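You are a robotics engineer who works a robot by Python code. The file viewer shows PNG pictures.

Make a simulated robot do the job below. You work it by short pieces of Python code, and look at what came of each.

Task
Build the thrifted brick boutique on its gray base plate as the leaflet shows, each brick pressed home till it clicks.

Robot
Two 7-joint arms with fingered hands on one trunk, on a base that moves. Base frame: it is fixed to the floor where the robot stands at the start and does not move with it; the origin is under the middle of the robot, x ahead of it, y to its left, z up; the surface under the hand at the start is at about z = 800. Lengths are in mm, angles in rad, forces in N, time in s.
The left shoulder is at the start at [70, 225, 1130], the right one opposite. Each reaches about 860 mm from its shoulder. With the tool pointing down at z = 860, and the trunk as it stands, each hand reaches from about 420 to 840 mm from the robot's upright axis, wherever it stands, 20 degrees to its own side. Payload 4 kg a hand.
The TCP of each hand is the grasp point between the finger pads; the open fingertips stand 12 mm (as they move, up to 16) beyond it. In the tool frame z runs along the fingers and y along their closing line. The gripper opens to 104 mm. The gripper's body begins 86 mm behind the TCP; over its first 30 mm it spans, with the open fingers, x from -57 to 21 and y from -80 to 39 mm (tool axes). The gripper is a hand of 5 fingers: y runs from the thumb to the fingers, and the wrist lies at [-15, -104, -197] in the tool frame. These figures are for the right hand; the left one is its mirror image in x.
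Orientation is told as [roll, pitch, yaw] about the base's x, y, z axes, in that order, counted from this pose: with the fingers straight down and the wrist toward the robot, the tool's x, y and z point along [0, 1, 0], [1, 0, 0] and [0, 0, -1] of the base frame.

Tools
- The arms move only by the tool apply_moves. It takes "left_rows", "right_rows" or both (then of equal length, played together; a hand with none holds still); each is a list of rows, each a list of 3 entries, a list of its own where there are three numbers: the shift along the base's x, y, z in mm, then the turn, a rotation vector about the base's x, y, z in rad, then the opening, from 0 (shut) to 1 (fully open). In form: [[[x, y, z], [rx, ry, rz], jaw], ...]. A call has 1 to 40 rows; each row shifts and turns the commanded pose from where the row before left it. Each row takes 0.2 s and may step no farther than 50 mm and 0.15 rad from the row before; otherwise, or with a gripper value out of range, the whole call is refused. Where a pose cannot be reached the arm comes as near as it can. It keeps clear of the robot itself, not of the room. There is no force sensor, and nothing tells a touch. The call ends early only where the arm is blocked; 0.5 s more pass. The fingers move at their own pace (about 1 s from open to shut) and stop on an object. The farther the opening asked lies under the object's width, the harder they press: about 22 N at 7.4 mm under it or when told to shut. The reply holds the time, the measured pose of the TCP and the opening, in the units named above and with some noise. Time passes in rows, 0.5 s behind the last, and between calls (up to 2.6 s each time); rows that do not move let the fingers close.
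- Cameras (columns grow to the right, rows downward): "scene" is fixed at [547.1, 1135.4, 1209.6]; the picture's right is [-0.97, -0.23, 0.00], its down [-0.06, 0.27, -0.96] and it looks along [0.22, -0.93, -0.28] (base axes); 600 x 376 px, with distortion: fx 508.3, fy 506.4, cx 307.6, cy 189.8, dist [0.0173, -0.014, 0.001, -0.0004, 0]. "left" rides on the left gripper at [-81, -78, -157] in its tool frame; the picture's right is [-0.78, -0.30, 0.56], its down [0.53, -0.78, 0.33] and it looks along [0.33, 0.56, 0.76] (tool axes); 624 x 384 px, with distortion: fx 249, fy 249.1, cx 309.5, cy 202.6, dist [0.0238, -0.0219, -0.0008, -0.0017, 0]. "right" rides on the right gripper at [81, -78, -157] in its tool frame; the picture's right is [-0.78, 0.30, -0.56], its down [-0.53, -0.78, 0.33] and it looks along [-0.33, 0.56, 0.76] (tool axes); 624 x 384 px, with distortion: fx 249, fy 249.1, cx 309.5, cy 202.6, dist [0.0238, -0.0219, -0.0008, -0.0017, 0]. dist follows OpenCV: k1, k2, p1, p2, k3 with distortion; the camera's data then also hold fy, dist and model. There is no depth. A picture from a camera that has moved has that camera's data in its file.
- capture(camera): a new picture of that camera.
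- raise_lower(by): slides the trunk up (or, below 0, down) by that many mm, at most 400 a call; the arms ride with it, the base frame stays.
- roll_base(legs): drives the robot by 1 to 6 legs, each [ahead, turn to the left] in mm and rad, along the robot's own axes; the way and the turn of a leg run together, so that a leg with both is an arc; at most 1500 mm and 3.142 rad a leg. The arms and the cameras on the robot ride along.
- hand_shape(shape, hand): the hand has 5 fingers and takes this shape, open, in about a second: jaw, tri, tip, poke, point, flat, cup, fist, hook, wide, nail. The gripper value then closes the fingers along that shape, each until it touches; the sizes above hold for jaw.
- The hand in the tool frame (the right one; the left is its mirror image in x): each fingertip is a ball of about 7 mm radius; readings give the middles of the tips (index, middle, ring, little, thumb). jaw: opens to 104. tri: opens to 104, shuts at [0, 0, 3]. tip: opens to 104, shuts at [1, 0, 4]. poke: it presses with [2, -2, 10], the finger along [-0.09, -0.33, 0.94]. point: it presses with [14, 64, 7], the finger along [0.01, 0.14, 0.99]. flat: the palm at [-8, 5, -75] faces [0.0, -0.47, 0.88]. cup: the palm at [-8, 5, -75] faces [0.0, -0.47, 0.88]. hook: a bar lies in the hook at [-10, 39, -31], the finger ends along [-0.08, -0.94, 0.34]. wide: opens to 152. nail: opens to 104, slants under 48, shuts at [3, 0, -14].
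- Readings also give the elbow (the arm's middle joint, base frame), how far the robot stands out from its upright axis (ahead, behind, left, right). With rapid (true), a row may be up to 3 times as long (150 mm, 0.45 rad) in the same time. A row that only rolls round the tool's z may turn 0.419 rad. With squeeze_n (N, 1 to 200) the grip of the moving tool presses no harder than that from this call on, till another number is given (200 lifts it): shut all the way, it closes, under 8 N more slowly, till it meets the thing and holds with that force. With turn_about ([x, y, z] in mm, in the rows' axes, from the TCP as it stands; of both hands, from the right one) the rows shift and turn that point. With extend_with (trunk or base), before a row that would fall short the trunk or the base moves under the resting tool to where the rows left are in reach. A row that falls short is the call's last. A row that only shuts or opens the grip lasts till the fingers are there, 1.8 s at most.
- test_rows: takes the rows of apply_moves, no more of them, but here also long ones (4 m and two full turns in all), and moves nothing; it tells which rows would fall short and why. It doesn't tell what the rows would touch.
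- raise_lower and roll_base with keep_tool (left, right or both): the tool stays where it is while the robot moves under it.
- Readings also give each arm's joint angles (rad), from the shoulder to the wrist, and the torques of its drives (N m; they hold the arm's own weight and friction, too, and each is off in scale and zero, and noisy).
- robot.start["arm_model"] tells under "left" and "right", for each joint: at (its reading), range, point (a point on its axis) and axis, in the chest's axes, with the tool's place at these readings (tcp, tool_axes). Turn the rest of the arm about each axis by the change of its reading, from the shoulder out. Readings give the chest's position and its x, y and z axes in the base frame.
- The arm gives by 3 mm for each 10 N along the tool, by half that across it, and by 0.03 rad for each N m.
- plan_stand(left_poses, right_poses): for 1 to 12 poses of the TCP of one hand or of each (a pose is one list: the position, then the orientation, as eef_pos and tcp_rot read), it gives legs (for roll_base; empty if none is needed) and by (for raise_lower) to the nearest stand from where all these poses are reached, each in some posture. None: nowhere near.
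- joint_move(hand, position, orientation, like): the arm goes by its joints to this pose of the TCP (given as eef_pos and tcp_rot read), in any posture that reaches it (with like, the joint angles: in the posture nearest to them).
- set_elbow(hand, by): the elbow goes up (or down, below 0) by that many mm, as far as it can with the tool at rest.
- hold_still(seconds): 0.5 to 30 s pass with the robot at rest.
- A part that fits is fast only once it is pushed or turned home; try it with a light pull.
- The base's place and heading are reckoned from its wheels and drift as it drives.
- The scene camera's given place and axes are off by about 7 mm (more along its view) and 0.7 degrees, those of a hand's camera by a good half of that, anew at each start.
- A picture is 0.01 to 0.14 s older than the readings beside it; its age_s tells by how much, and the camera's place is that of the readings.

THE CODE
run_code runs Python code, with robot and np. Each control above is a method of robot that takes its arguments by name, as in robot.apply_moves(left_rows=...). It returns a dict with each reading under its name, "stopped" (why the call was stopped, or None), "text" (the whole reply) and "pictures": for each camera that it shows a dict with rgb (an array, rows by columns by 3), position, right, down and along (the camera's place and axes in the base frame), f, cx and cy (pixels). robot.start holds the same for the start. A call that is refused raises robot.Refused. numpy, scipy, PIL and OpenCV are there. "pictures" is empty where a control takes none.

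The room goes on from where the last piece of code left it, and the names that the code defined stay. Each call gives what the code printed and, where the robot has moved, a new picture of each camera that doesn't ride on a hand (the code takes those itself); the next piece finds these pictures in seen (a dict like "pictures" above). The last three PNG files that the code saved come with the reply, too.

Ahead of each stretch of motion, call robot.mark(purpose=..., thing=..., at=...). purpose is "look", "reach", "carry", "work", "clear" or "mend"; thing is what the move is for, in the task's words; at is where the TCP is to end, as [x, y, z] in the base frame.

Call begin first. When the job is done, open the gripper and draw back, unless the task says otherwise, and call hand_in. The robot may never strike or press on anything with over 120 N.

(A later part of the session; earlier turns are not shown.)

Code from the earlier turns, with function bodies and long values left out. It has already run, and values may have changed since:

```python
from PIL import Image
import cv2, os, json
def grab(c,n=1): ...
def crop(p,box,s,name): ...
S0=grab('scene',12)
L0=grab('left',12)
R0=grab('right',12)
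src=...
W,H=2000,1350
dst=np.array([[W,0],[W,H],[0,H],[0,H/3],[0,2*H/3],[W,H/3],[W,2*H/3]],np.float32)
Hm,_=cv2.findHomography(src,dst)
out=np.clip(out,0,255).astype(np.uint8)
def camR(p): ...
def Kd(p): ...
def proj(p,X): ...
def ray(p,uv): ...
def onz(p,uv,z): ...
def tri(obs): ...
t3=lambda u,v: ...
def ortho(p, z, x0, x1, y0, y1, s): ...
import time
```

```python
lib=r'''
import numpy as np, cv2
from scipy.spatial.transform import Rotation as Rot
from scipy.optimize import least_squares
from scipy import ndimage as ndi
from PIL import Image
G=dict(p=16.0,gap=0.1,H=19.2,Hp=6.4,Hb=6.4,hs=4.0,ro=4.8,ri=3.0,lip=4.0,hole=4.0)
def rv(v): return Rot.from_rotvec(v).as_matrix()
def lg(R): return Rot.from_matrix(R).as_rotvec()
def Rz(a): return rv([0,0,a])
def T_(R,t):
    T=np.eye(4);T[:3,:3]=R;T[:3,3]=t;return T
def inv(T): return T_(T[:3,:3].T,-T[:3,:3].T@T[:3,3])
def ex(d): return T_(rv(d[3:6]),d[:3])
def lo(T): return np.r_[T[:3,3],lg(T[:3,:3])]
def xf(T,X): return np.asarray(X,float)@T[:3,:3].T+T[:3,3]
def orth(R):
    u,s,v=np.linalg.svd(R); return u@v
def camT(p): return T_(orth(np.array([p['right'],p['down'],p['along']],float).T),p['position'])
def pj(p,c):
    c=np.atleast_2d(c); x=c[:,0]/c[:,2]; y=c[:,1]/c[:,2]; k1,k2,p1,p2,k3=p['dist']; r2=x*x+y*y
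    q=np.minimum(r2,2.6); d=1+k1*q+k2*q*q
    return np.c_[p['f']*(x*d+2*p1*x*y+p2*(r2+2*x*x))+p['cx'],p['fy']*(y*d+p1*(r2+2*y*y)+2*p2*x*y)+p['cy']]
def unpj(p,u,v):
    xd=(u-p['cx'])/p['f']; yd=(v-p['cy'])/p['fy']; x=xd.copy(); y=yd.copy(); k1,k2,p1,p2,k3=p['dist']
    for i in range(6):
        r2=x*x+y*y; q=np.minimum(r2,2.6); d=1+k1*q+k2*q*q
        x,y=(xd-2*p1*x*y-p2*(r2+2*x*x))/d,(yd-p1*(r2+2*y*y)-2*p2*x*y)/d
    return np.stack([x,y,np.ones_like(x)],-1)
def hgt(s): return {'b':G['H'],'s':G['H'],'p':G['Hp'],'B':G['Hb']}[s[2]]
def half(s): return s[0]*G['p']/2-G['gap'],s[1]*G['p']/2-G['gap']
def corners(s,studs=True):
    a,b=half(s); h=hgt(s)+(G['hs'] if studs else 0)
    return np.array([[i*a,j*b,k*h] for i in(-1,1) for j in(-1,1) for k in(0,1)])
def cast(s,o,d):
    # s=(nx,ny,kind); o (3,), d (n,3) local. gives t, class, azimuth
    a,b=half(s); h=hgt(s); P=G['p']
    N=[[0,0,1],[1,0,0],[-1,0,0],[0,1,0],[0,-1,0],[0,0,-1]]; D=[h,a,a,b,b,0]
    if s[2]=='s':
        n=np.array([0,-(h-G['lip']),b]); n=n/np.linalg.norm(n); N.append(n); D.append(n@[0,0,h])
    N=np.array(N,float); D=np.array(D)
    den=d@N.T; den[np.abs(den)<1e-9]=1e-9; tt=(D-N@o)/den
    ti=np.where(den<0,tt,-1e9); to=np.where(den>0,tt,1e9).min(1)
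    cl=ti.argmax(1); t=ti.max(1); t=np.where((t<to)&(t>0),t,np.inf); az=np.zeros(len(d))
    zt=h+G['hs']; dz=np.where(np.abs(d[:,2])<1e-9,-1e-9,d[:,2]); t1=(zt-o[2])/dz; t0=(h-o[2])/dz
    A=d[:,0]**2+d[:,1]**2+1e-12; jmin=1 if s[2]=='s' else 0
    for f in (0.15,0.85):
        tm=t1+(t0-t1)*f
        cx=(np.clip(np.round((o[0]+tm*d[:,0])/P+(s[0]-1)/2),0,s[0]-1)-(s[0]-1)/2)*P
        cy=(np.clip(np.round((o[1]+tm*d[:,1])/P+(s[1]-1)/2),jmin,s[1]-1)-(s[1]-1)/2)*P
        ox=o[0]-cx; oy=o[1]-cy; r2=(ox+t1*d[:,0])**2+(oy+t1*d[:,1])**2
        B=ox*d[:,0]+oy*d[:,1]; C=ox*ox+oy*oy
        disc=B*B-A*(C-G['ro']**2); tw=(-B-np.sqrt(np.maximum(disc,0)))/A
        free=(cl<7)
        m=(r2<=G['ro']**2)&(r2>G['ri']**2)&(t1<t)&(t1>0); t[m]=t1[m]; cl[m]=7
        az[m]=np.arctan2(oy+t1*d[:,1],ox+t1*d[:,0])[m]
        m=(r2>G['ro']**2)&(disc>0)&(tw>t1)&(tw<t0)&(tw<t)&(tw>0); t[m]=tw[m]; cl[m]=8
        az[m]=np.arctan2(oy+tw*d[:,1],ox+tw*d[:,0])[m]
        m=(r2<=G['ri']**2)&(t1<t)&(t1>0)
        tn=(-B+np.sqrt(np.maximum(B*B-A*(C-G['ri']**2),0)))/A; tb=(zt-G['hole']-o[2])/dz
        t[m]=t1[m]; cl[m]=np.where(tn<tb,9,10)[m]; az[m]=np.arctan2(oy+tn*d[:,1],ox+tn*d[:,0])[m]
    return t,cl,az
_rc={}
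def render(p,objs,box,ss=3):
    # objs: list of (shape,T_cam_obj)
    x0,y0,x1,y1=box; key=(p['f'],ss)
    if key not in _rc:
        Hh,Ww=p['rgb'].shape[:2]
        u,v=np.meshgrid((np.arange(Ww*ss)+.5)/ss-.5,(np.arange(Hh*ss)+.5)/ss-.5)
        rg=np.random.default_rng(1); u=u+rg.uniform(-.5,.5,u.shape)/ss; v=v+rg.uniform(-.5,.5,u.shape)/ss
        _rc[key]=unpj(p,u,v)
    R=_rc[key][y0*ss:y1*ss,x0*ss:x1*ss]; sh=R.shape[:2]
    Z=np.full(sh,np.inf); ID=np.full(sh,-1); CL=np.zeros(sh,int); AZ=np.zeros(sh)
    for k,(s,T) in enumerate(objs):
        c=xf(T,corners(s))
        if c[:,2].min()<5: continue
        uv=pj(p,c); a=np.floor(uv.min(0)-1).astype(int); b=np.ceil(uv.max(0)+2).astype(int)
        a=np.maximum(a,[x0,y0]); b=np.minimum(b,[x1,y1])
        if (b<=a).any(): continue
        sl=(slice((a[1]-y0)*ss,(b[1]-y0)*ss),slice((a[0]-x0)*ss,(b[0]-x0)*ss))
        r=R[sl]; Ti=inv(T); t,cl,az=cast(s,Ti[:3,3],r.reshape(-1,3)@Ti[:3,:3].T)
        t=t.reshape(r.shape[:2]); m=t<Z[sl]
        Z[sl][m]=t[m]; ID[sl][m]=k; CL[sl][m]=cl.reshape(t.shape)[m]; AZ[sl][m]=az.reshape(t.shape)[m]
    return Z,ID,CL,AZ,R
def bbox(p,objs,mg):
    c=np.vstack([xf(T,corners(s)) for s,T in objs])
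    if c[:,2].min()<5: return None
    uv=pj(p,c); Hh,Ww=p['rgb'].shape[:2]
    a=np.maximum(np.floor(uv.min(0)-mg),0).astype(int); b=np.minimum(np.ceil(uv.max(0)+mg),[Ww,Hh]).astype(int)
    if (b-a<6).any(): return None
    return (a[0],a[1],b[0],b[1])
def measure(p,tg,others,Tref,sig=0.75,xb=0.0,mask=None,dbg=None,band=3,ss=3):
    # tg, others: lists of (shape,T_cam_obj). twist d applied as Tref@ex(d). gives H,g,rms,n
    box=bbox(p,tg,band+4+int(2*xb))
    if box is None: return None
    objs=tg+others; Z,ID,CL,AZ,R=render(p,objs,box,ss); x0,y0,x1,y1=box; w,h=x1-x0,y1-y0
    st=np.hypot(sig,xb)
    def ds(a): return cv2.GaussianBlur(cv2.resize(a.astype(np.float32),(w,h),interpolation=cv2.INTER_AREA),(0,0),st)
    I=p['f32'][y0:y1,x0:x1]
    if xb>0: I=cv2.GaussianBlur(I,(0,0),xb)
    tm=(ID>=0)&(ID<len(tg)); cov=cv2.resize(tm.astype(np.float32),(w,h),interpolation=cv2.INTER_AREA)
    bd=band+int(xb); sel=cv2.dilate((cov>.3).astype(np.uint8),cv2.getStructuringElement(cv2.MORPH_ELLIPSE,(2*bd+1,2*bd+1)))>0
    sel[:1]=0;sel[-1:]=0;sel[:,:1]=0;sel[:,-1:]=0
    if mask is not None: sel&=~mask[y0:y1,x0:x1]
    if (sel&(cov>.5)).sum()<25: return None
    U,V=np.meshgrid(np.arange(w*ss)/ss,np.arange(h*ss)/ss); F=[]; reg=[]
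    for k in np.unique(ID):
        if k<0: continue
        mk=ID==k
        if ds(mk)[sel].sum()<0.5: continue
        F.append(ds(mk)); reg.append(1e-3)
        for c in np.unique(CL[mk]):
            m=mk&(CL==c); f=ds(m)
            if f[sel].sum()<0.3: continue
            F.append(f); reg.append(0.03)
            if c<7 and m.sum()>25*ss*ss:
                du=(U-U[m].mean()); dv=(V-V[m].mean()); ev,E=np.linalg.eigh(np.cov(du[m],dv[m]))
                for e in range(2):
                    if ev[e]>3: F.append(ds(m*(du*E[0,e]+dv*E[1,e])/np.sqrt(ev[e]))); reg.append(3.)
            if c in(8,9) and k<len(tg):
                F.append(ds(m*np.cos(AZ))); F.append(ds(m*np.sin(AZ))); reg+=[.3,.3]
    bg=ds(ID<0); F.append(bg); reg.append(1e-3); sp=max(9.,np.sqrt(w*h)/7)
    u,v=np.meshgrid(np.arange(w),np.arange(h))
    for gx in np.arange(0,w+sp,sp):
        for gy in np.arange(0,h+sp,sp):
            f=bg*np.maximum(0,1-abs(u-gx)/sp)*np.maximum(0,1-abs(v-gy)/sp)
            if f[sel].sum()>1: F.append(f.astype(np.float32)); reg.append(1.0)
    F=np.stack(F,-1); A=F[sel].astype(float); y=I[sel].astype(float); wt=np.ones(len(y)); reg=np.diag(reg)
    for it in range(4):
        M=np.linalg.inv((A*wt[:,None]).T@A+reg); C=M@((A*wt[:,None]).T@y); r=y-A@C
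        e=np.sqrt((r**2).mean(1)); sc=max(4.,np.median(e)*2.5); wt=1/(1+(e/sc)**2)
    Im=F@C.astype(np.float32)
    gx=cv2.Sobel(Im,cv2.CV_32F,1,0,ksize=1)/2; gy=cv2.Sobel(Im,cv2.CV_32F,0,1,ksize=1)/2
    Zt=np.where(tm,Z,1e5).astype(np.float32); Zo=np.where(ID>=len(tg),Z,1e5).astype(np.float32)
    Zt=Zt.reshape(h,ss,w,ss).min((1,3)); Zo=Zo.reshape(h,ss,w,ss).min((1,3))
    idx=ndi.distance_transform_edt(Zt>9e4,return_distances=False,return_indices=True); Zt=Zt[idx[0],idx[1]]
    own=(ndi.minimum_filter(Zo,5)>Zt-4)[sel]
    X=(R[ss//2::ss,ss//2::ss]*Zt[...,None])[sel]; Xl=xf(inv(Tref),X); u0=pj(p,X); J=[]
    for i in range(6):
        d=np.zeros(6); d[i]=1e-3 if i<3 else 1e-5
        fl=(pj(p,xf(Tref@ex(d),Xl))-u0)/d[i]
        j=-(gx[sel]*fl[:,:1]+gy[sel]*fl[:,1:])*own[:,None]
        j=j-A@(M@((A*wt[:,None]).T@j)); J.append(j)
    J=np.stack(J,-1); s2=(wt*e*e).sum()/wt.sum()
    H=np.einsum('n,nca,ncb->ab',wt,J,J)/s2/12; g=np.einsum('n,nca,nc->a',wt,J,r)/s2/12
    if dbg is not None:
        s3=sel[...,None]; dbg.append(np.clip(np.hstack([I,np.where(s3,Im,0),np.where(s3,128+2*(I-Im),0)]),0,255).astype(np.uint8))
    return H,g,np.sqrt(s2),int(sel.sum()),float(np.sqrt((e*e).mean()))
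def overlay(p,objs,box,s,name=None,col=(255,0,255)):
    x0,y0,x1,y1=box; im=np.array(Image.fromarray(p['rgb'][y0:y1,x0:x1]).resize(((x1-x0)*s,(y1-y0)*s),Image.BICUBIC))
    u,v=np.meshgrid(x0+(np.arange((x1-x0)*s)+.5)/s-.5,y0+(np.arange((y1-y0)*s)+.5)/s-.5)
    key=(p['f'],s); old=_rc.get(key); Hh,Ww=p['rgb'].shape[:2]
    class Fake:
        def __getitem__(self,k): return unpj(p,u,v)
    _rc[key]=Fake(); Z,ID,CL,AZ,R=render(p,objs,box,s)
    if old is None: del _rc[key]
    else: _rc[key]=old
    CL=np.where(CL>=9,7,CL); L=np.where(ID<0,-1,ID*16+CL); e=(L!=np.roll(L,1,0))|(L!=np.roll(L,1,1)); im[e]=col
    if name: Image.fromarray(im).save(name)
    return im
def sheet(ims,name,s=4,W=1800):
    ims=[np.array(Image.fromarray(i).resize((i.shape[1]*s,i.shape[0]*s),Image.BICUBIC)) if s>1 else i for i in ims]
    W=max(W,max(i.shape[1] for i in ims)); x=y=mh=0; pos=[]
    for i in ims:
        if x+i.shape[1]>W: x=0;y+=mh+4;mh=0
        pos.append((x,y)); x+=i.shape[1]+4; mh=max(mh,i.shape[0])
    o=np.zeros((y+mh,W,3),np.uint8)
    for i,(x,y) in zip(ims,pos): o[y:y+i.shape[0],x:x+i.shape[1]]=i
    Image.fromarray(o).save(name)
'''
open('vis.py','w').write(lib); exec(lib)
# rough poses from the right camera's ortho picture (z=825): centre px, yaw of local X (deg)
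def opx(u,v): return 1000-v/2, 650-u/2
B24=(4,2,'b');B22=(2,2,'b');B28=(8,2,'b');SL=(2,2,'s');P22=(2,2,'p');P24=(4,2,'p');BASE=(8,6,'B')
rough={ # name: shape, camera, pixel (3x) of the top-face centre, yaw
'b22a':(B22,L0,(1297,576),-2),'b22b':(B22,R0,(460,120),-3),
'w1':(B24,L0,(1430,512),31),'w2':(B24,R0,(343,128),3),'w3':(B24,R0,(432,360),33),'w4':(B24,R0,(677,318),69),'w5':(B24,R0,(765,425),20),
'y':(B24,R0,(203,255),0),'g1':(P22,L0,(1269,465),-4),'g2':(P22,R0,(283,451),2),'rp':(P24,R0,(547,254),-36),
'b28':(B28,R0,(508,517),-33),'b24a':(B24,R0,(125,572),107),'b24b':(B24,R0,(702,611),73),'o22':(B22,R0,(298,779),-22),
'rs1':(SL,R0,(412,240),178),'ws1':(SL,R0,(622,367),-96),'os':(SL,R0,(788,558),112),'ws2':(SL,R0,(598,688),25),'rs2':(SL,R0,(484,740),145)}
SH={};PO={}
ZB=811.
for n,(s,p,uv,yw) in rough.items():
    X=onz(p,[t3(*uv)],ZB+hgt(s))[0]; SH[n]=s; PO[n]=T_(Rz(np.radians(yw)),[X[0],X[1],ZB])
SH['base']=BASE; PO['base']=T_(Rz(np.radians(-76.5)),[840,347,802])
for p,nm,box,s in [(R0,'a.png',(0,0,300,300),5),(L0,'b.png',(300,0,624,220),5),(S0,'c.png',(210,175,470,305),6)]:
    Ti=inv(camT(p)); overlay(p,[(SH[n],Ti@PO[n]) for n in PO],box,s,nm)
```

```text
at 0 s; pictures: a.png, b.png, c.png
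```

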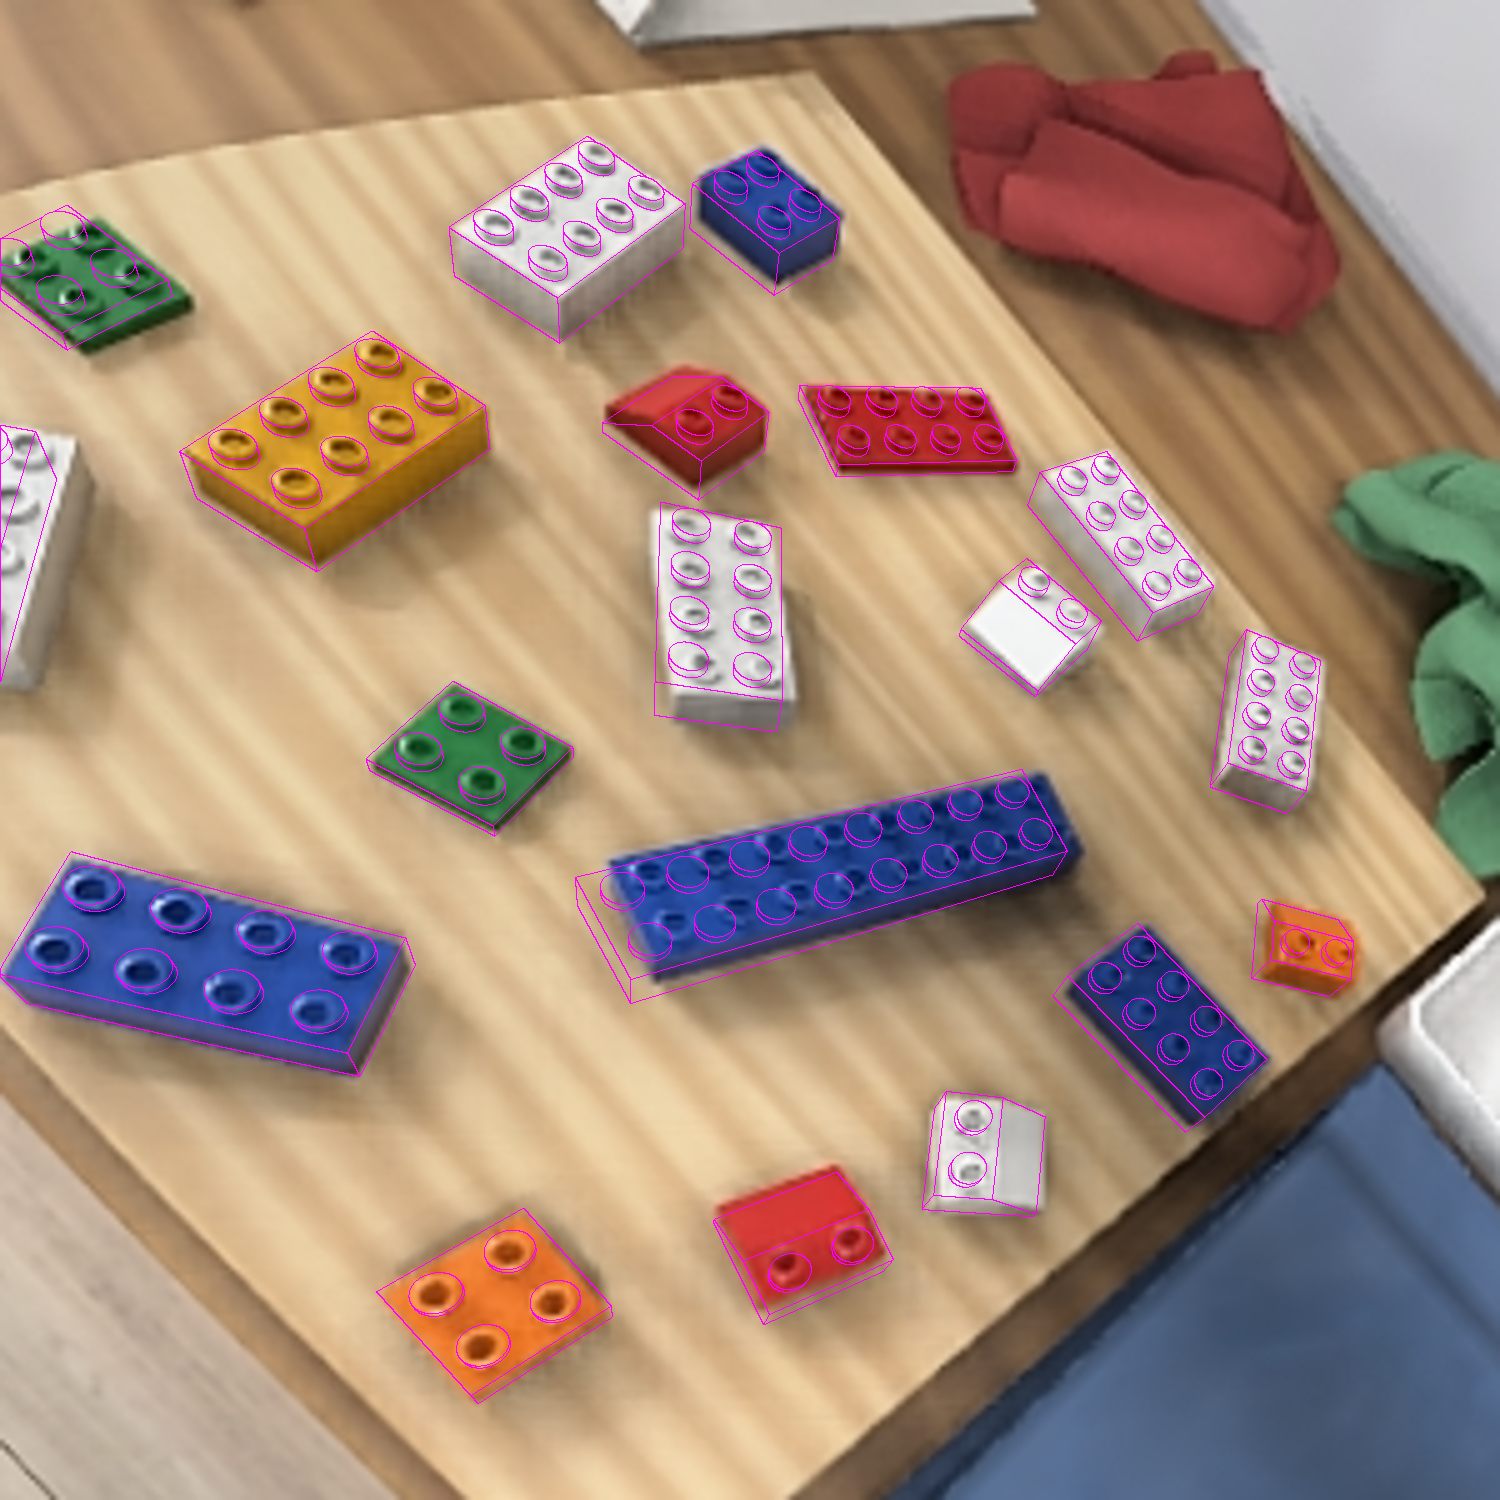

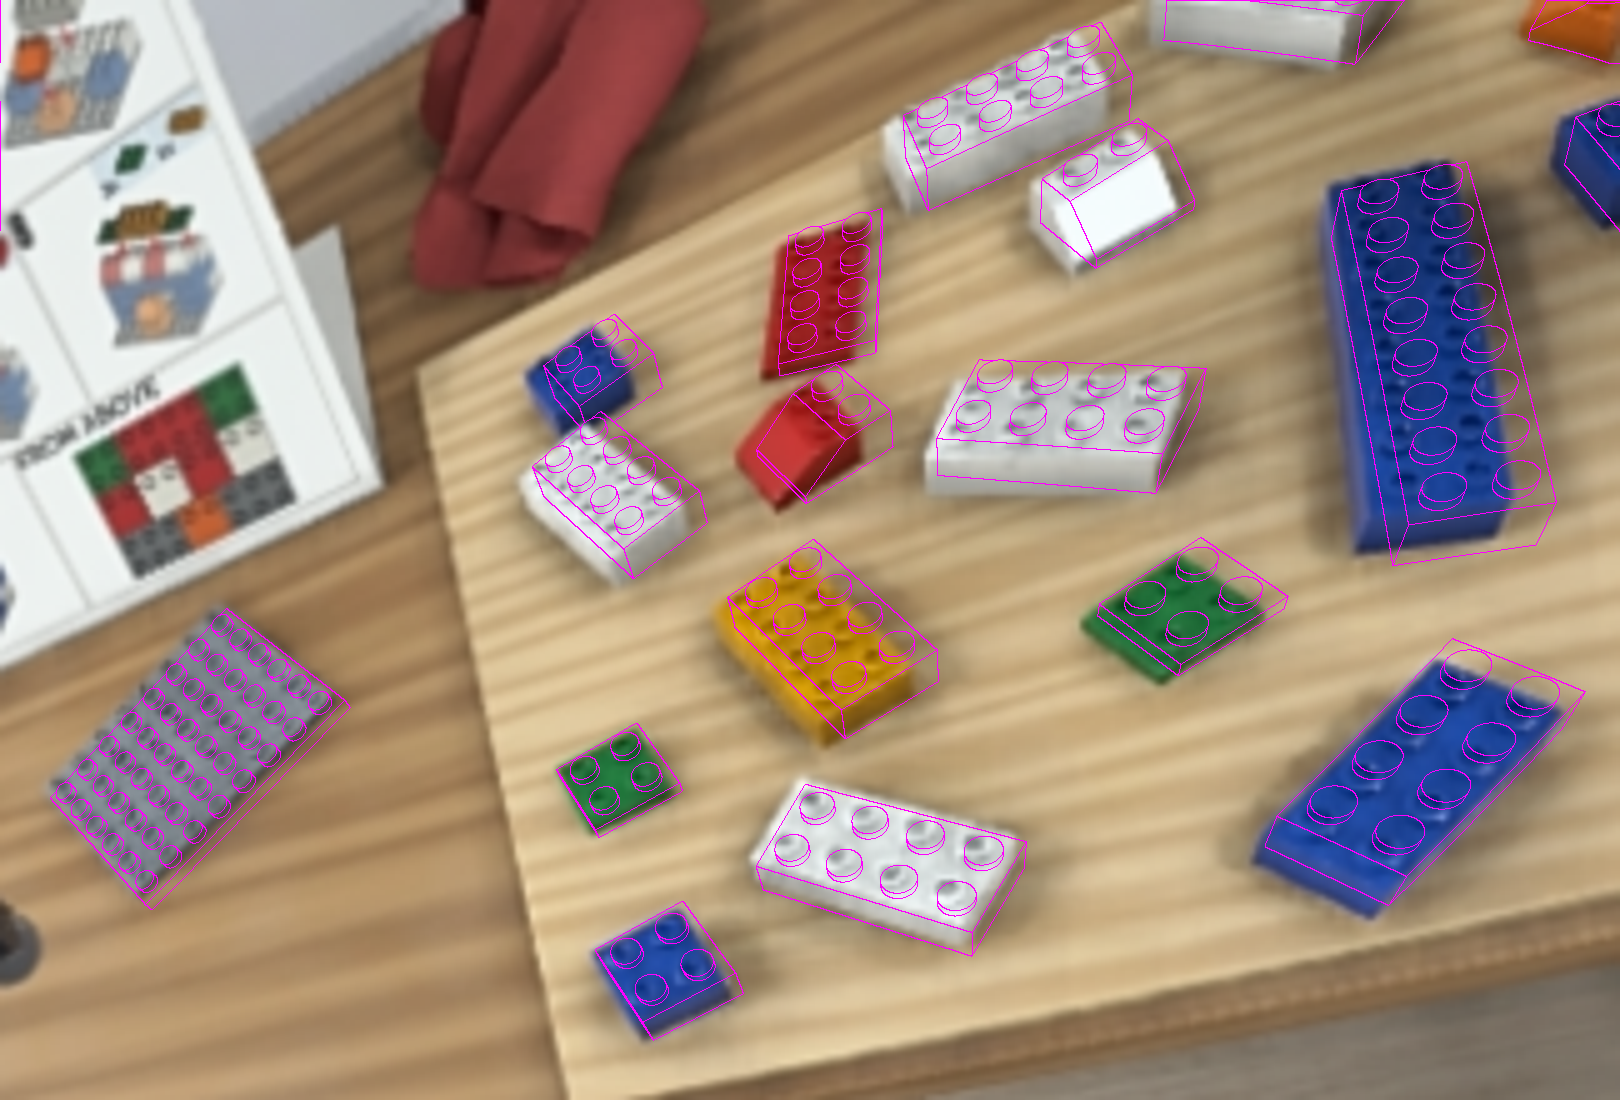

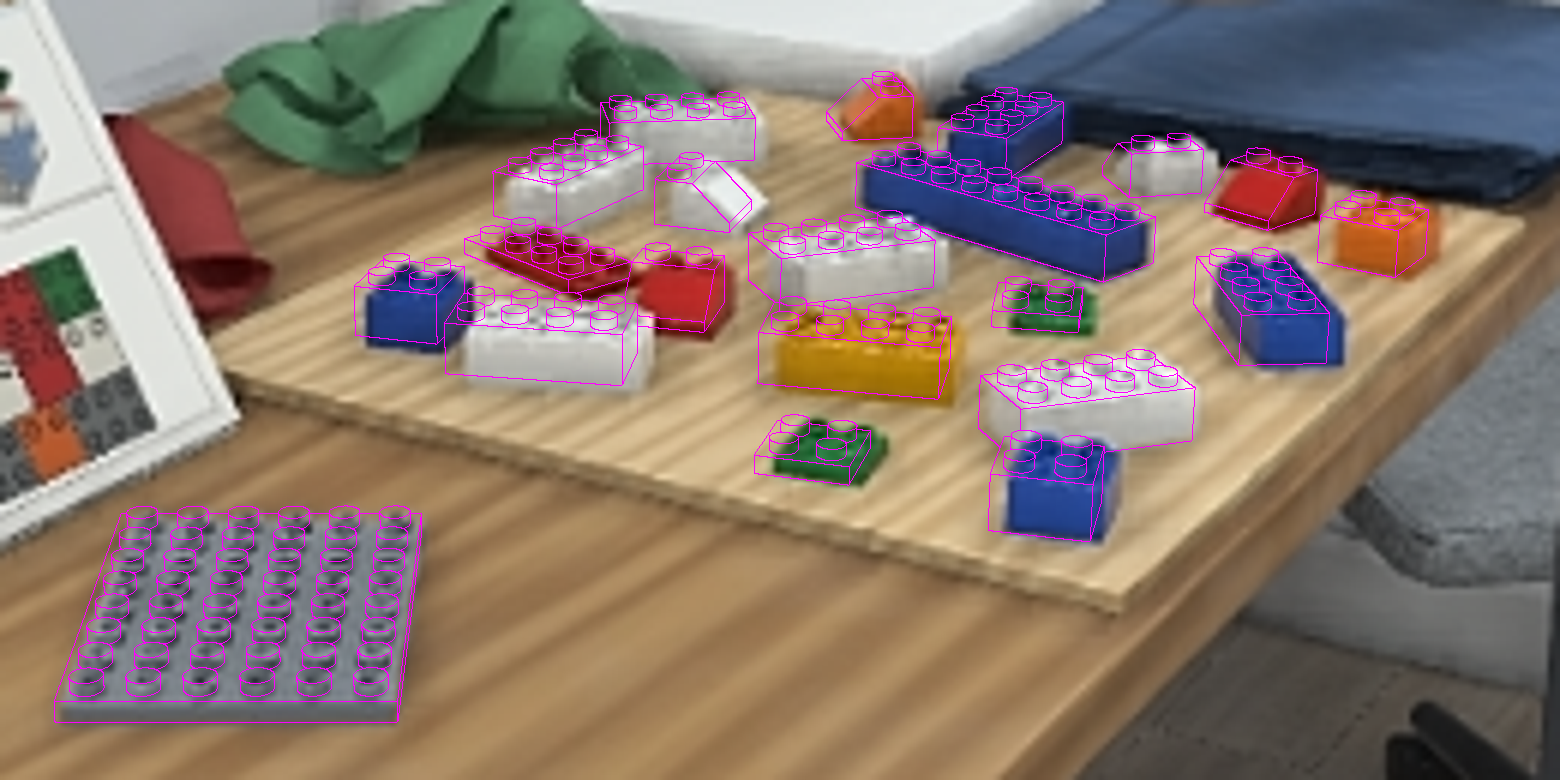

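```python
SIG={'left':0.8,'right':0.6,'scene':0.6}
def fit1(p,cam,s,T,others,prior,mask=None,sched=(2.5,2.5,2.5,1.5,1.5,1.5,.7,.7,0,0,0,0),dbg=None):
    # T: cam_obj start; prior: sigmas (6) about the start
    T0=T.copy(); Pm=np.diag(1/np.array(prior,float)**2); m=None
    for i,xb in enumerate(sched):
        m=measure(p,[(s,T)],others,T,SIG[cam],xb,mask,dbg if i==len(sched)-1 else None)
        if m is None: return None
        Tl=T; d0=lo(inv(T0)@T); d=np.linalg.solve(m[0]+Pm,m[1]-Pm@d0); T=T@ex(d)
    return dict(T=T,Tl=Tl,H=m[0],g=m[1],rms=m[2],n=m[3],rms2=m[4])
t0=time.time(); M0={}; DB={}
PO['b28'][:3,3]+=[5,-2,0]; PO['w3'][:3,:3]=Rz(np.radians(37))
for cam,p in [('right',R0),('left',L0),('scene',S0)]:
    Ti=inv(camT(p)); loc={n:Ti@PO[n] for n in PO}; DB[cam]=[]
    for n in PO:
        if cam=='left' and n not in('b22a','w1','g1','base'): loc[n]=Ti@T_(np.eye(3),[0,7,0])@PO[n]
        if cam=='right' and n in('b22a','w1','g1'): loc[n]=Ti@T_(np.eye(3),[0,-7,0])@PO[n]
        if cam=='scene' and n!='base': loc[n]=Ti@T_(np.eye(3),[-5,3,0])@PO[n]
    for n in PO:
        uv=pj(p,loc[n][:3,3])[0]
        if not(5<uv[0]<p['rgb'].shape[1]-5 and 5<uv[1]<370): continue
        m=fit1(p,cam,SH[n],loc[n],[(SH[k],loc[k]) for k in PO if k!=n],[10,10,1 if cam!='scene' else 3,.005,.005,.1],dbg=DB[cam])
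        if m: loc[n]=m['T']; M0[cam,n]=m; W_=camT(p)@m['T']; print(cam,n,W_[:3,3],round(np.degrees(lg(W_[:3,:3])[2]),1),round(m['rms'],1))
    sheet(DB[cam],cam+'.png',3)
print(time.time()-t0)
```

```text
right b22b [865.32 118.39 808.79] -5.7 8.0
right w2 [803.55 143.85 809.63] 3.5 8.0
right w3 [711.1   33.15 809.94] 39.1 9.2
right w4 [839.1  -39.65 810.89] 69.8 8.6
right w5 [ 808.67 -120.63  810.68] 19.7 10.5
right y [693.35 129.77 808.3 ] -1.5 7.9
right g1 [696.   204.53 808.51] -8.2 8.8
right g2 [635.68  52.81 806.75] 2.8 7.5
right rp [828.75  39.51 808.72] -38.5 8.0
right b28 [664.67 -42.5  807.44] -35.4 8.2
right b24a [552.86  52.66 806.04] 106.7 8.3
right b24b [ 671.63 -147.51  808.18] 72.0 6.8
right o22 [511.31 -43.62 809.1 ] -22.5 8.3
right rs1 [770.45  84.51 810.1 ] 173.8 6.8
right ws1 [778.99 -34.83 810.19] -102.5 6.7
right os [ 731.57 -176.94  811.09] 109.5 7.3
right ws2 [ 601.79 -121.63  810.76] 30.5 8.5
right rs2 [558.19 -89.56 810.  ] 141.8 5.5
left b22a [613.89 237.64 809.58] -4.3 7.8
left b22b [862.77 125.21 810.18] -4.8 6.8
left w1 [611.09 164.51 809.43] 30.9 8.5
left w2 [801.41 150.27 810.84] 3.3 7.7
left w3 [710.69  39.76 810.39] 40.1 6.5
left w4 [840.06 -32.99 810.05] 70.8 7.1
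left w5 [ 811.05 -115.16  810.66] 20.9 5.1
left y [691.15 135.32 809.63] -1.7 7.0
left g1 [693.32 209.88 809.87] -7.5 6.8
left g2 [633.62  57.67 809.33] 3.0 5.4
left rp [827.03  45.45 809.96] -38.3 6.1
left b28 [665.8  -39.38 806.48] -35.3 5.3
left b24a [551.86  55.78 806.5 ] 107.1 5.8
left rs1 [769.43  90.58 810.16] 173.4 5.2
left ws1 [780.24 -29.62 810.01] -100.9 5.9
left os [ 732.79 -170.65  811.12] 108.3 5.0
left base [848.96 349.68 799.87] -77.0 6.2
scene b22a [608.63 230.75 808.23] -3.7 9.0
scene b22b [853.15 122.11 808.32] -4.3 11.6
scene w1 [605.32 159.41 809.26] 34.0 9.1
scene w2 [793.29 148.27 808.24] 2.2 9.3
scene w3 [703.3   37.74 809.26] 38.6 9.3
scene w4 [830.78 -33.57 809.25] 71.5 10.7
scene w5 [ 808.16 -129.88  815.14] 24.7 12.5
scene y [684.88 128.86 807.87] -0.3 8.3
scene g1 [687.21 203.9  808.3 ] -8.1 10.5
scene g2 [627.55  50.7  808.24] 2.5 10.7
scene rp [817.52  44.41 808.98] -39.2 11.3
scene b28 [658.29 -49.38 806.06] -36.2 9.1
scene b24a [546.16  49.35 808.09] 105.7 10.1
scene b24b [ 667.61 -140.78  811.36] 76.5 13.3
scene o22 [505.96 -39.72 810.63] -19.9 11.3
scene rs1 [761.96  85.36 809.07] 177.1 8.9
scene ws1 [771.29 -32.47 809.81] -98.8 8.5
scene os [ 724.9  -171.88  810.82] 109.2 10.5
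scene ws2 [ 596.15 -114.43  809.93] 30.2 11.0
scene rs2 [552.37 -87.39 810.65] 143.2 10.1
scene base [844.11 333.28 793.29] -77.3 8.7
29.92494559288025
at 0 s; pictures: right.png, left.png, scene.png
```

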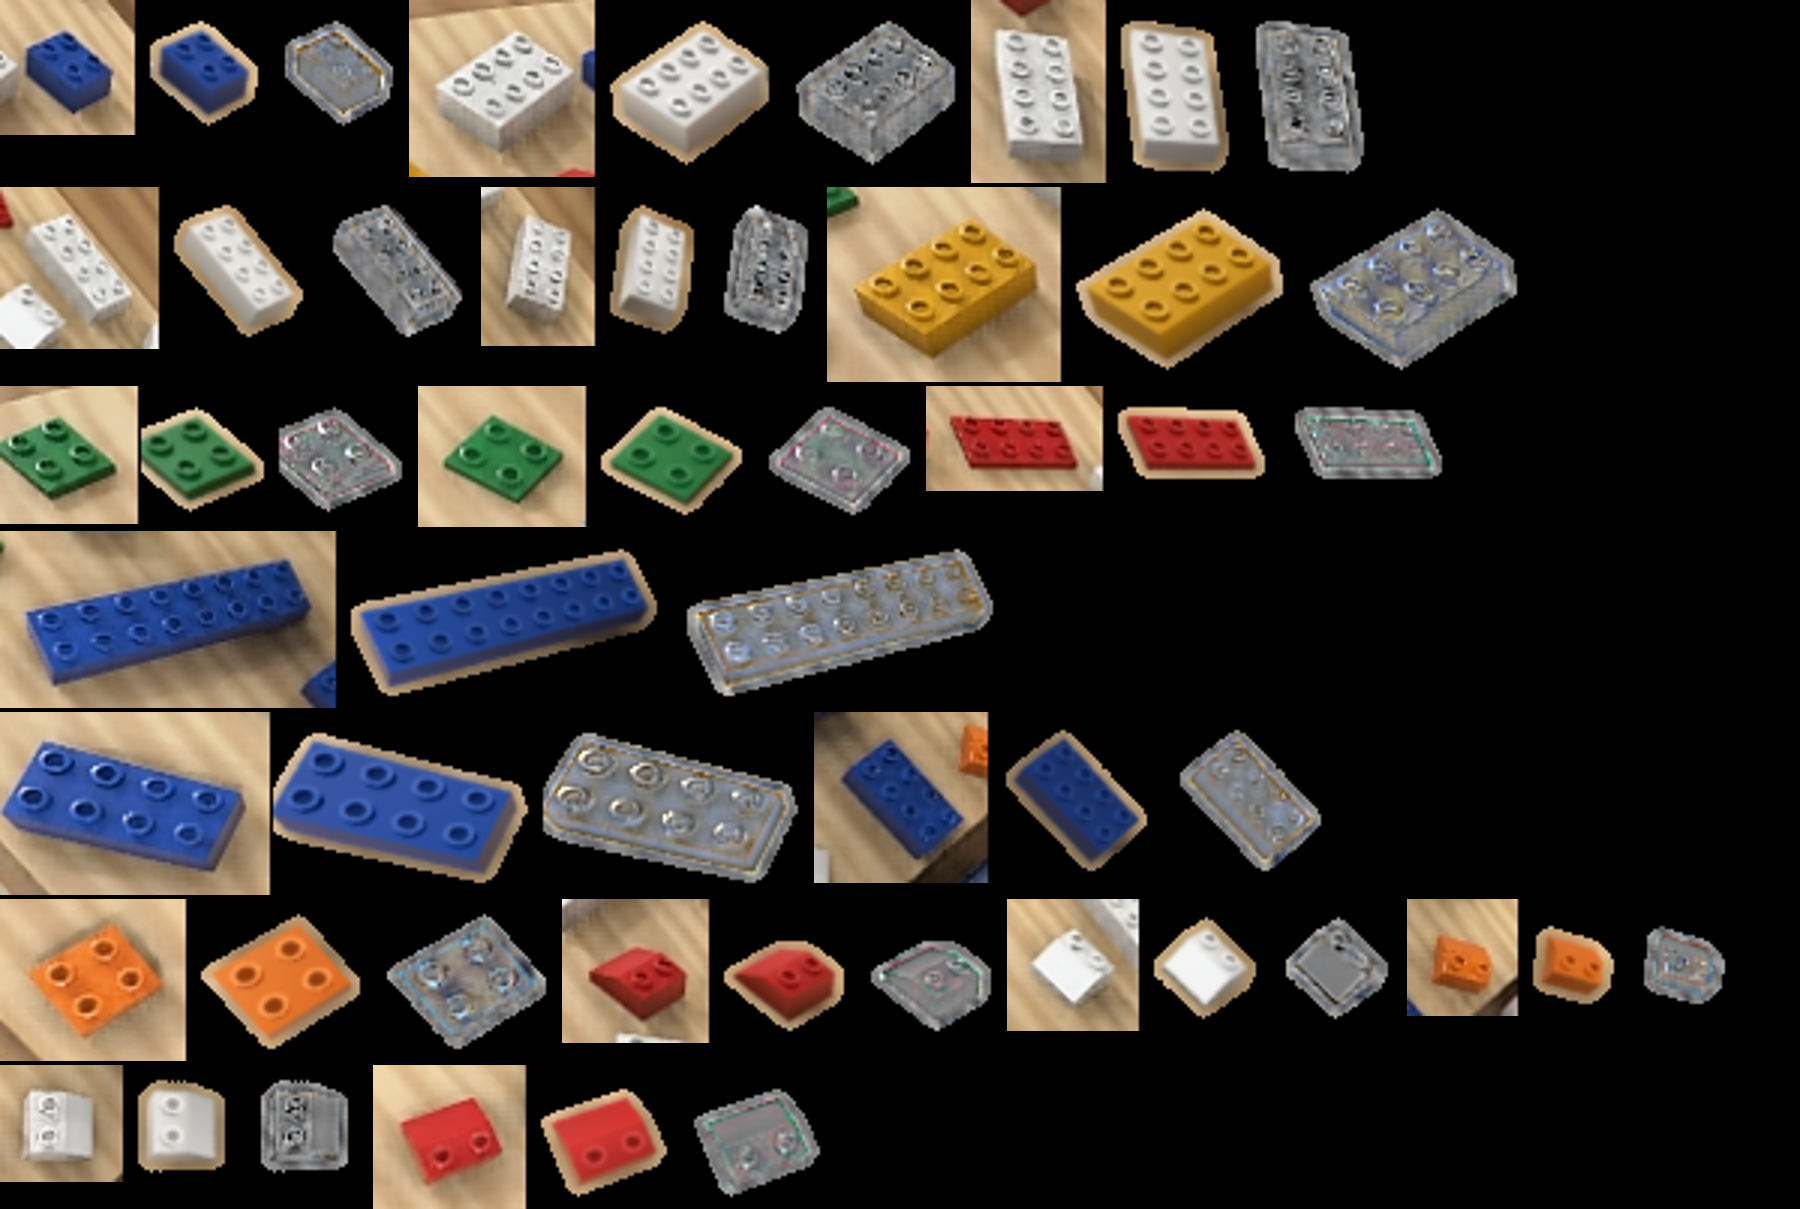

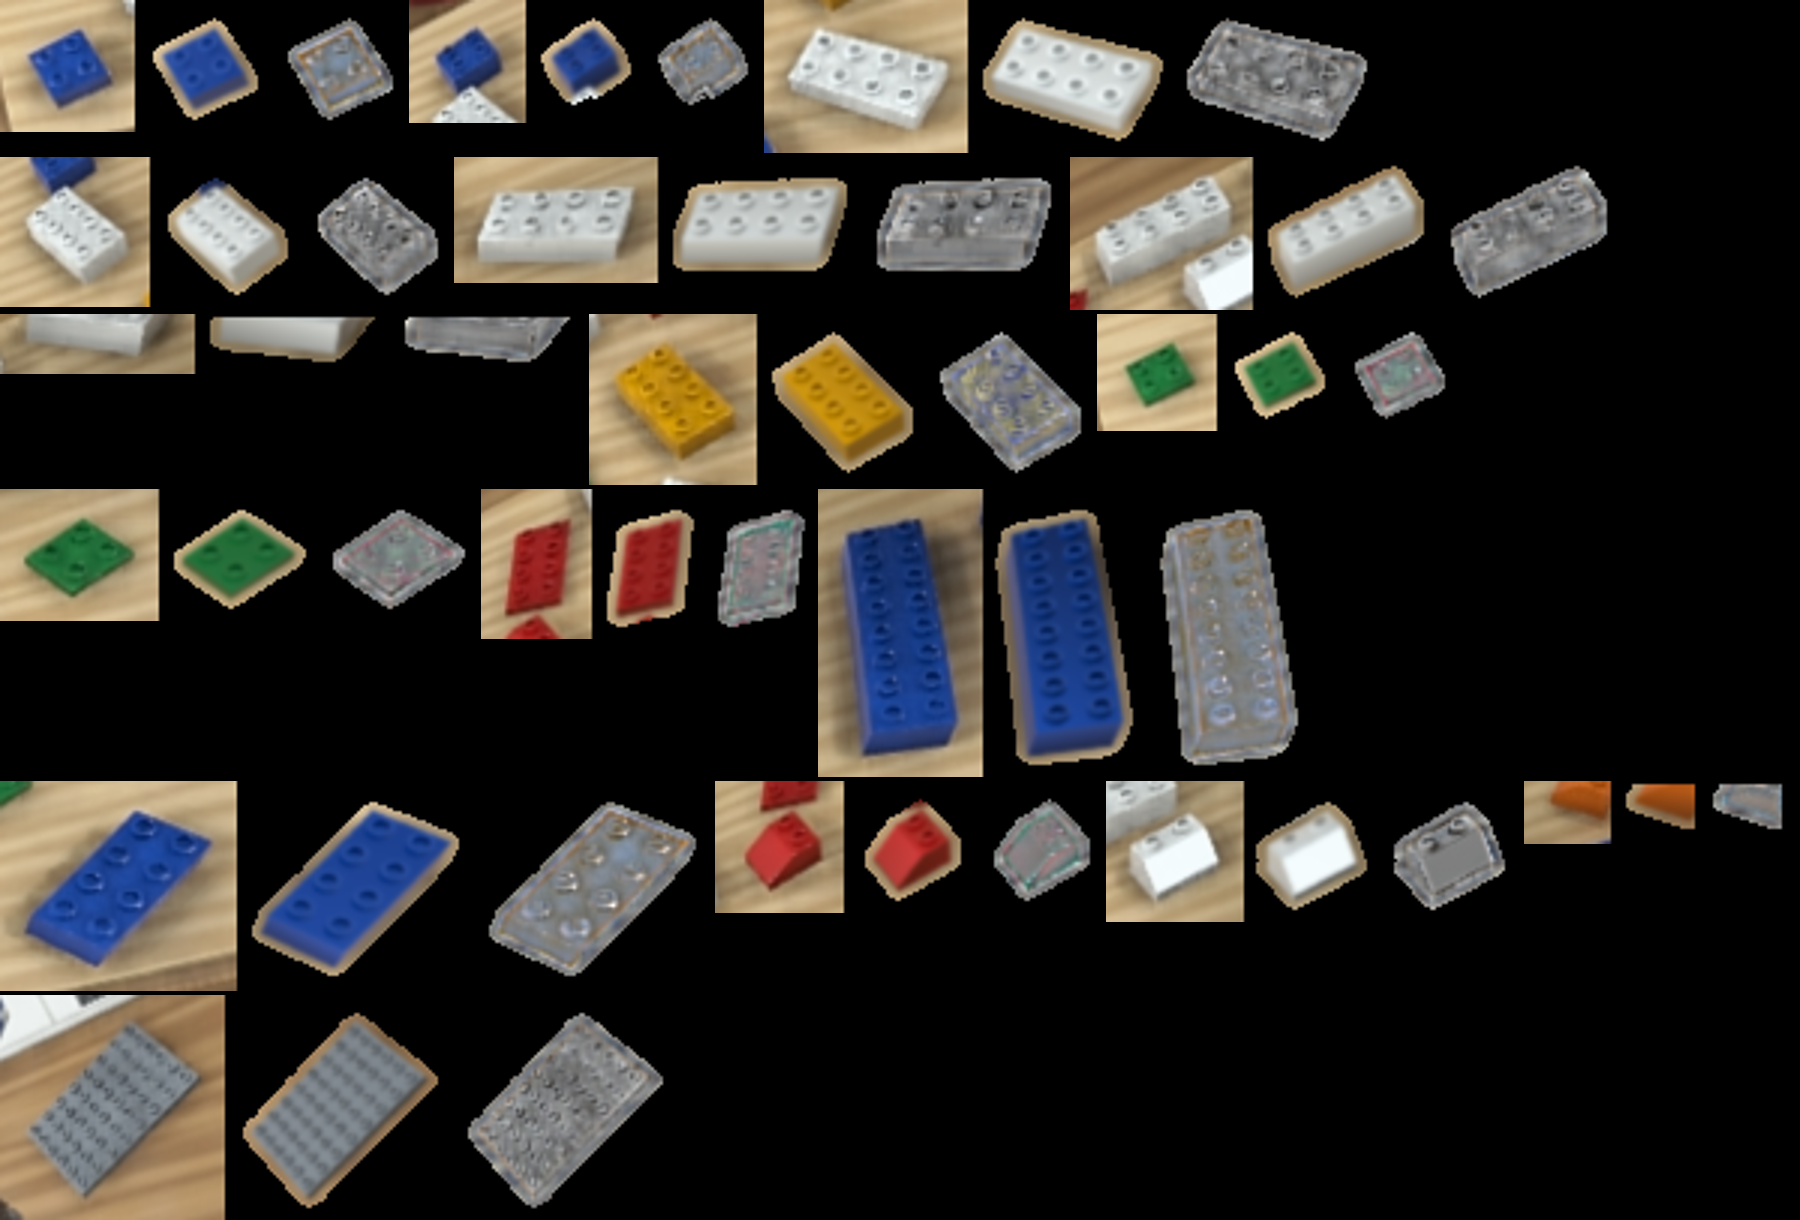

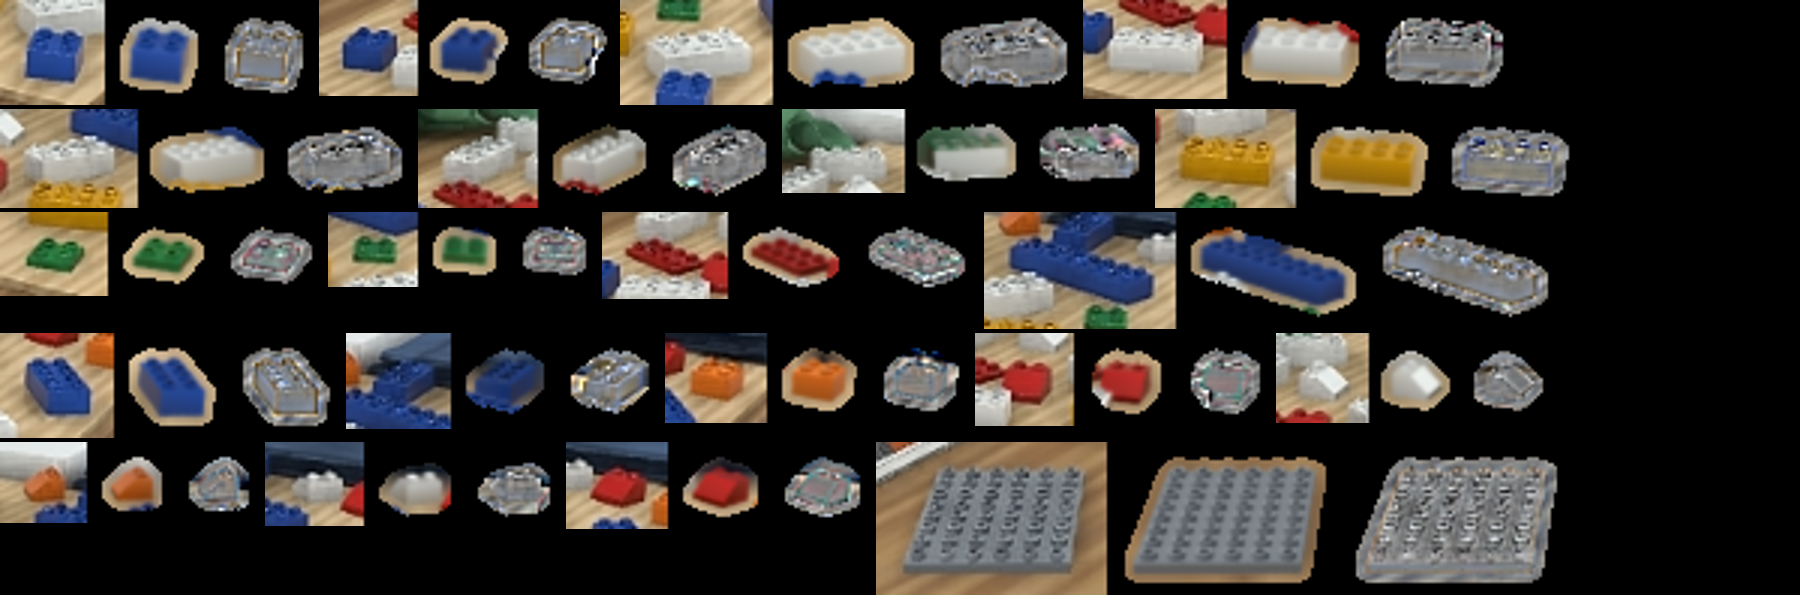

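```python
def vm(m,floor=(.15,.15,.15,.004,.004,.004),dfl=0.012):
    # virtual measurement: best pose and square-root information, with a floor (along the ray: a share of the distance)
    H=m['H']+np.diag([1e-4]*3+[1.]*3); C=np.linalg.inv(H); d=C@m['g']
    C=C+np.diag(np.array(floor)**2); r=inv(m['Tl'])[:3,3]; C[:3,:3]+=np.outer(r,r)*dfl**2
    return dict(Ti=inv(m['Tl']),d=d,L=np.linalg.cholesky(np.linalg.inv(C)).T)
names=[n for n in PO]; cams=['left','right','scene']; PIC={'left':L0,'right':R0,'scene':S0}
VM={k:vm(m,floor=(.3,.3,.3,.01,.01,.01)) for k,m in M0.items() if k not in[('scene','w5'),('scene','b24b'),('left','os'),('left','w5')]}
def yawof(T): return np.arctan2(T[1,0],T[0,0])
x0=np.r_[np.zeros(18),1,809,801,np.concatenate([[PO[n][0,3],PO[n][1,3],yawof(PO[n])] for n in names])]
def unpack(x):
    cal={c:x[6*i:6*i+6] for i,c in enumerate(cams)}
    po={n:T_(Rz(x[23+3*i]),[x[21+3*i],x[22+3*i],x[20] if n=='base' else x[19]]) for i,n in enumerate(names)}
    return cal,x[18],po
def res(x):
    cal,s,po=unpack(x); Ci={c:inv(camT(PIC[c])@ex(cal[c])) for c in cams}; r=[]
    for (c,n),v in VM.items():
        T=Ci[c]@po[n]; T[:3,3]/=s; r.append(v['L']@(lo(v['Ti']@T)-v['d']))
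    for c in cams: r.append(cal[c]/(np.array([2.3,2.3,3,.004,.004,.004]) if c!='scene' else np.array([4,4,7,.007,.007,.007])))
    return np.concatenate(r)
so=least_squares(res,x0,loss='soft_l1',x_scale='jac'); cal,s,po=unpack(so.x); sd=np.sqrt(np.diag(np.linalg.inv(so.jac.T@so.jac)))
print(so.cost,len(so.fun),'scale',s,sd[18],'z',so.x[19:21],sd[19:21])
for i,c in enumerate(cams): print(c,cal[c][:3],np.degrees(cal[c][3:]),sd[6*i:6*i+3])
for n in names: print(n,po[n][:3,3],round(np.degrees(yawof(po[n])),1))
PO=po; CAL=cal
def corr(p,c,Fr=np.eye(4)):
    T=Fr@camT(p)@ex(CAL[c]); q=dict(p); q['position']=T[:3,3]; q['right'],q['down'],q['along']=T[:3,:3].T; return q
Sc,Lc,Rc=corr(S0,'scene'),corr(L0,'left'),corr(R0,'right')
for nm,s_,l_ in [('bl',(195,1017),(754,468)),('br',(750,735),(1129,291)),('3',(343,446),(743,85)),('FROM',(529,682),(909,277))]:
    print(nm,tri([(Sc,t3(*s_)),(Lc,t3(*l_))]))
print('table edge',onz(Lc,[t3(870,764),t3(1800,568)],801),onz(Rc,[t3(0,655),t3(510,1130)],801))
print('board',onz(Lc,[t3(1242,664),t3(1152,222)],809),onz(Rc,[t3(372,985),t3(888,540)],809))
print('tray',tri([(Sc,t3(812,502)),(Rc,t3(1062,412))]),tri([(Sc,t3(1097,548)),(Rc,t3(830,610))]))
print('leg foot',onz(Lc,[t3(1100,830)],0),'chair wheels',onz(Sc,[t3(1226,990),t3(1365,1115),t3(1597,1090),t3(1550,970)],0))
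```

```text
67.44868800273989 330 scale 0.9879331413678629 0.008069368759269118 z [807.43 797.98] [3.54 3.56]
left [ 3.24 -0.82 -0.65] [-0.2   0.11  0.29] [3.03 2.04 2.11]
right [-1.44 -0.57 -0.95] [-0.22 -0.39 -0.37] [2.53 2.14 2.33]
scene [-1.67 -1.41 -9.61] [-0.09 -0.1   0.32] [3.75 2.92 8.56]
b22a [610.89 235.01 807.43] -4.4
b22b [858.65 121.82 807.43] -5.4
w1 [607.75 161.72 807.43] 31.1
w2 [798.21 147.39 807.43] 3.4
w3 [706.99  36.84 807.43] 39.5
w4 [835.37 -35.67 807.43] 70.5
w5 [ 805.33 -116.95  807.43] 20.1
y [687.68 132.5  807.43] -1.4
g1 [690.09 207.19 807.43] -8.0
g2 [629.94  55.08 807.43] 2.8
rp [822.63  42.87 807.43] -38.6
b28 [659.96 -39.65 807.43] -35.3
b24a [547.72  54.5  807.43] 106.8
b24b [ 667.58 -144.34  807.43] 72.4
o22 [507.19 -41.22 807.43] -22.2
rs1 [765.52  87.83 807.43] 174.3
ws1 [774.89 -31.65 807.43] -101.6
os [ 728.94 -174.06  807.43] 109.9
ws2 [ 598.74 -119.02  807.43] 30.8
rs2 [554.53 -87.08 807.43] 142.3
base [844.94 346.3  797.98] -77.3
bl (array([1042.32,  595.24,  801.34]), [array([-0.1, -0.1]), array([0., 0.])])
br (array([900.27, 203.09, 802.35]), [array([-0., -0.]), array([0., 0.])])
3 (array([1096.11,  349.72, 1031.26]), [array([-0. , -0.1]), array([0.1, 0.1])])
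FROM (array([993.56, 336.1 , 882.26]), [array([0.3, 0.4]), array([-0.2, -0.3])])
table edge [[667.28 558.23 801.  ]
 [503.21  61.39 801.  ]] [[ 504.94   73.45  801.  ]
 [ 419.79 -189.9   801.  ]]
board [[588.61 284.13 809.  ]
 [938.15 159.79 809.  ]] [[ 451.56 -109.22  809.  ]
 [ 800.09 -230.09  809.  ]]
tray (array([1016.27, -319.83,  837.82]), [array([0.7, 1. ]), array([ 1. , -1.1])]) (array([ 707.23, -206.05,  839.25]), [array([0.5, 0.3]), array([ 0.5, -0.7])])
leg foot [[749.07 665.78   0.  ]] chair wheels [[  583.07  -866.09     0.  ]
 [  397.74  -610.       0.  ]
 [  102.94  -733.13     0.  ]
 [  118.06 -1030.98     0.  ]]
at 0 s; pictures: none, as the robot has not moved
```

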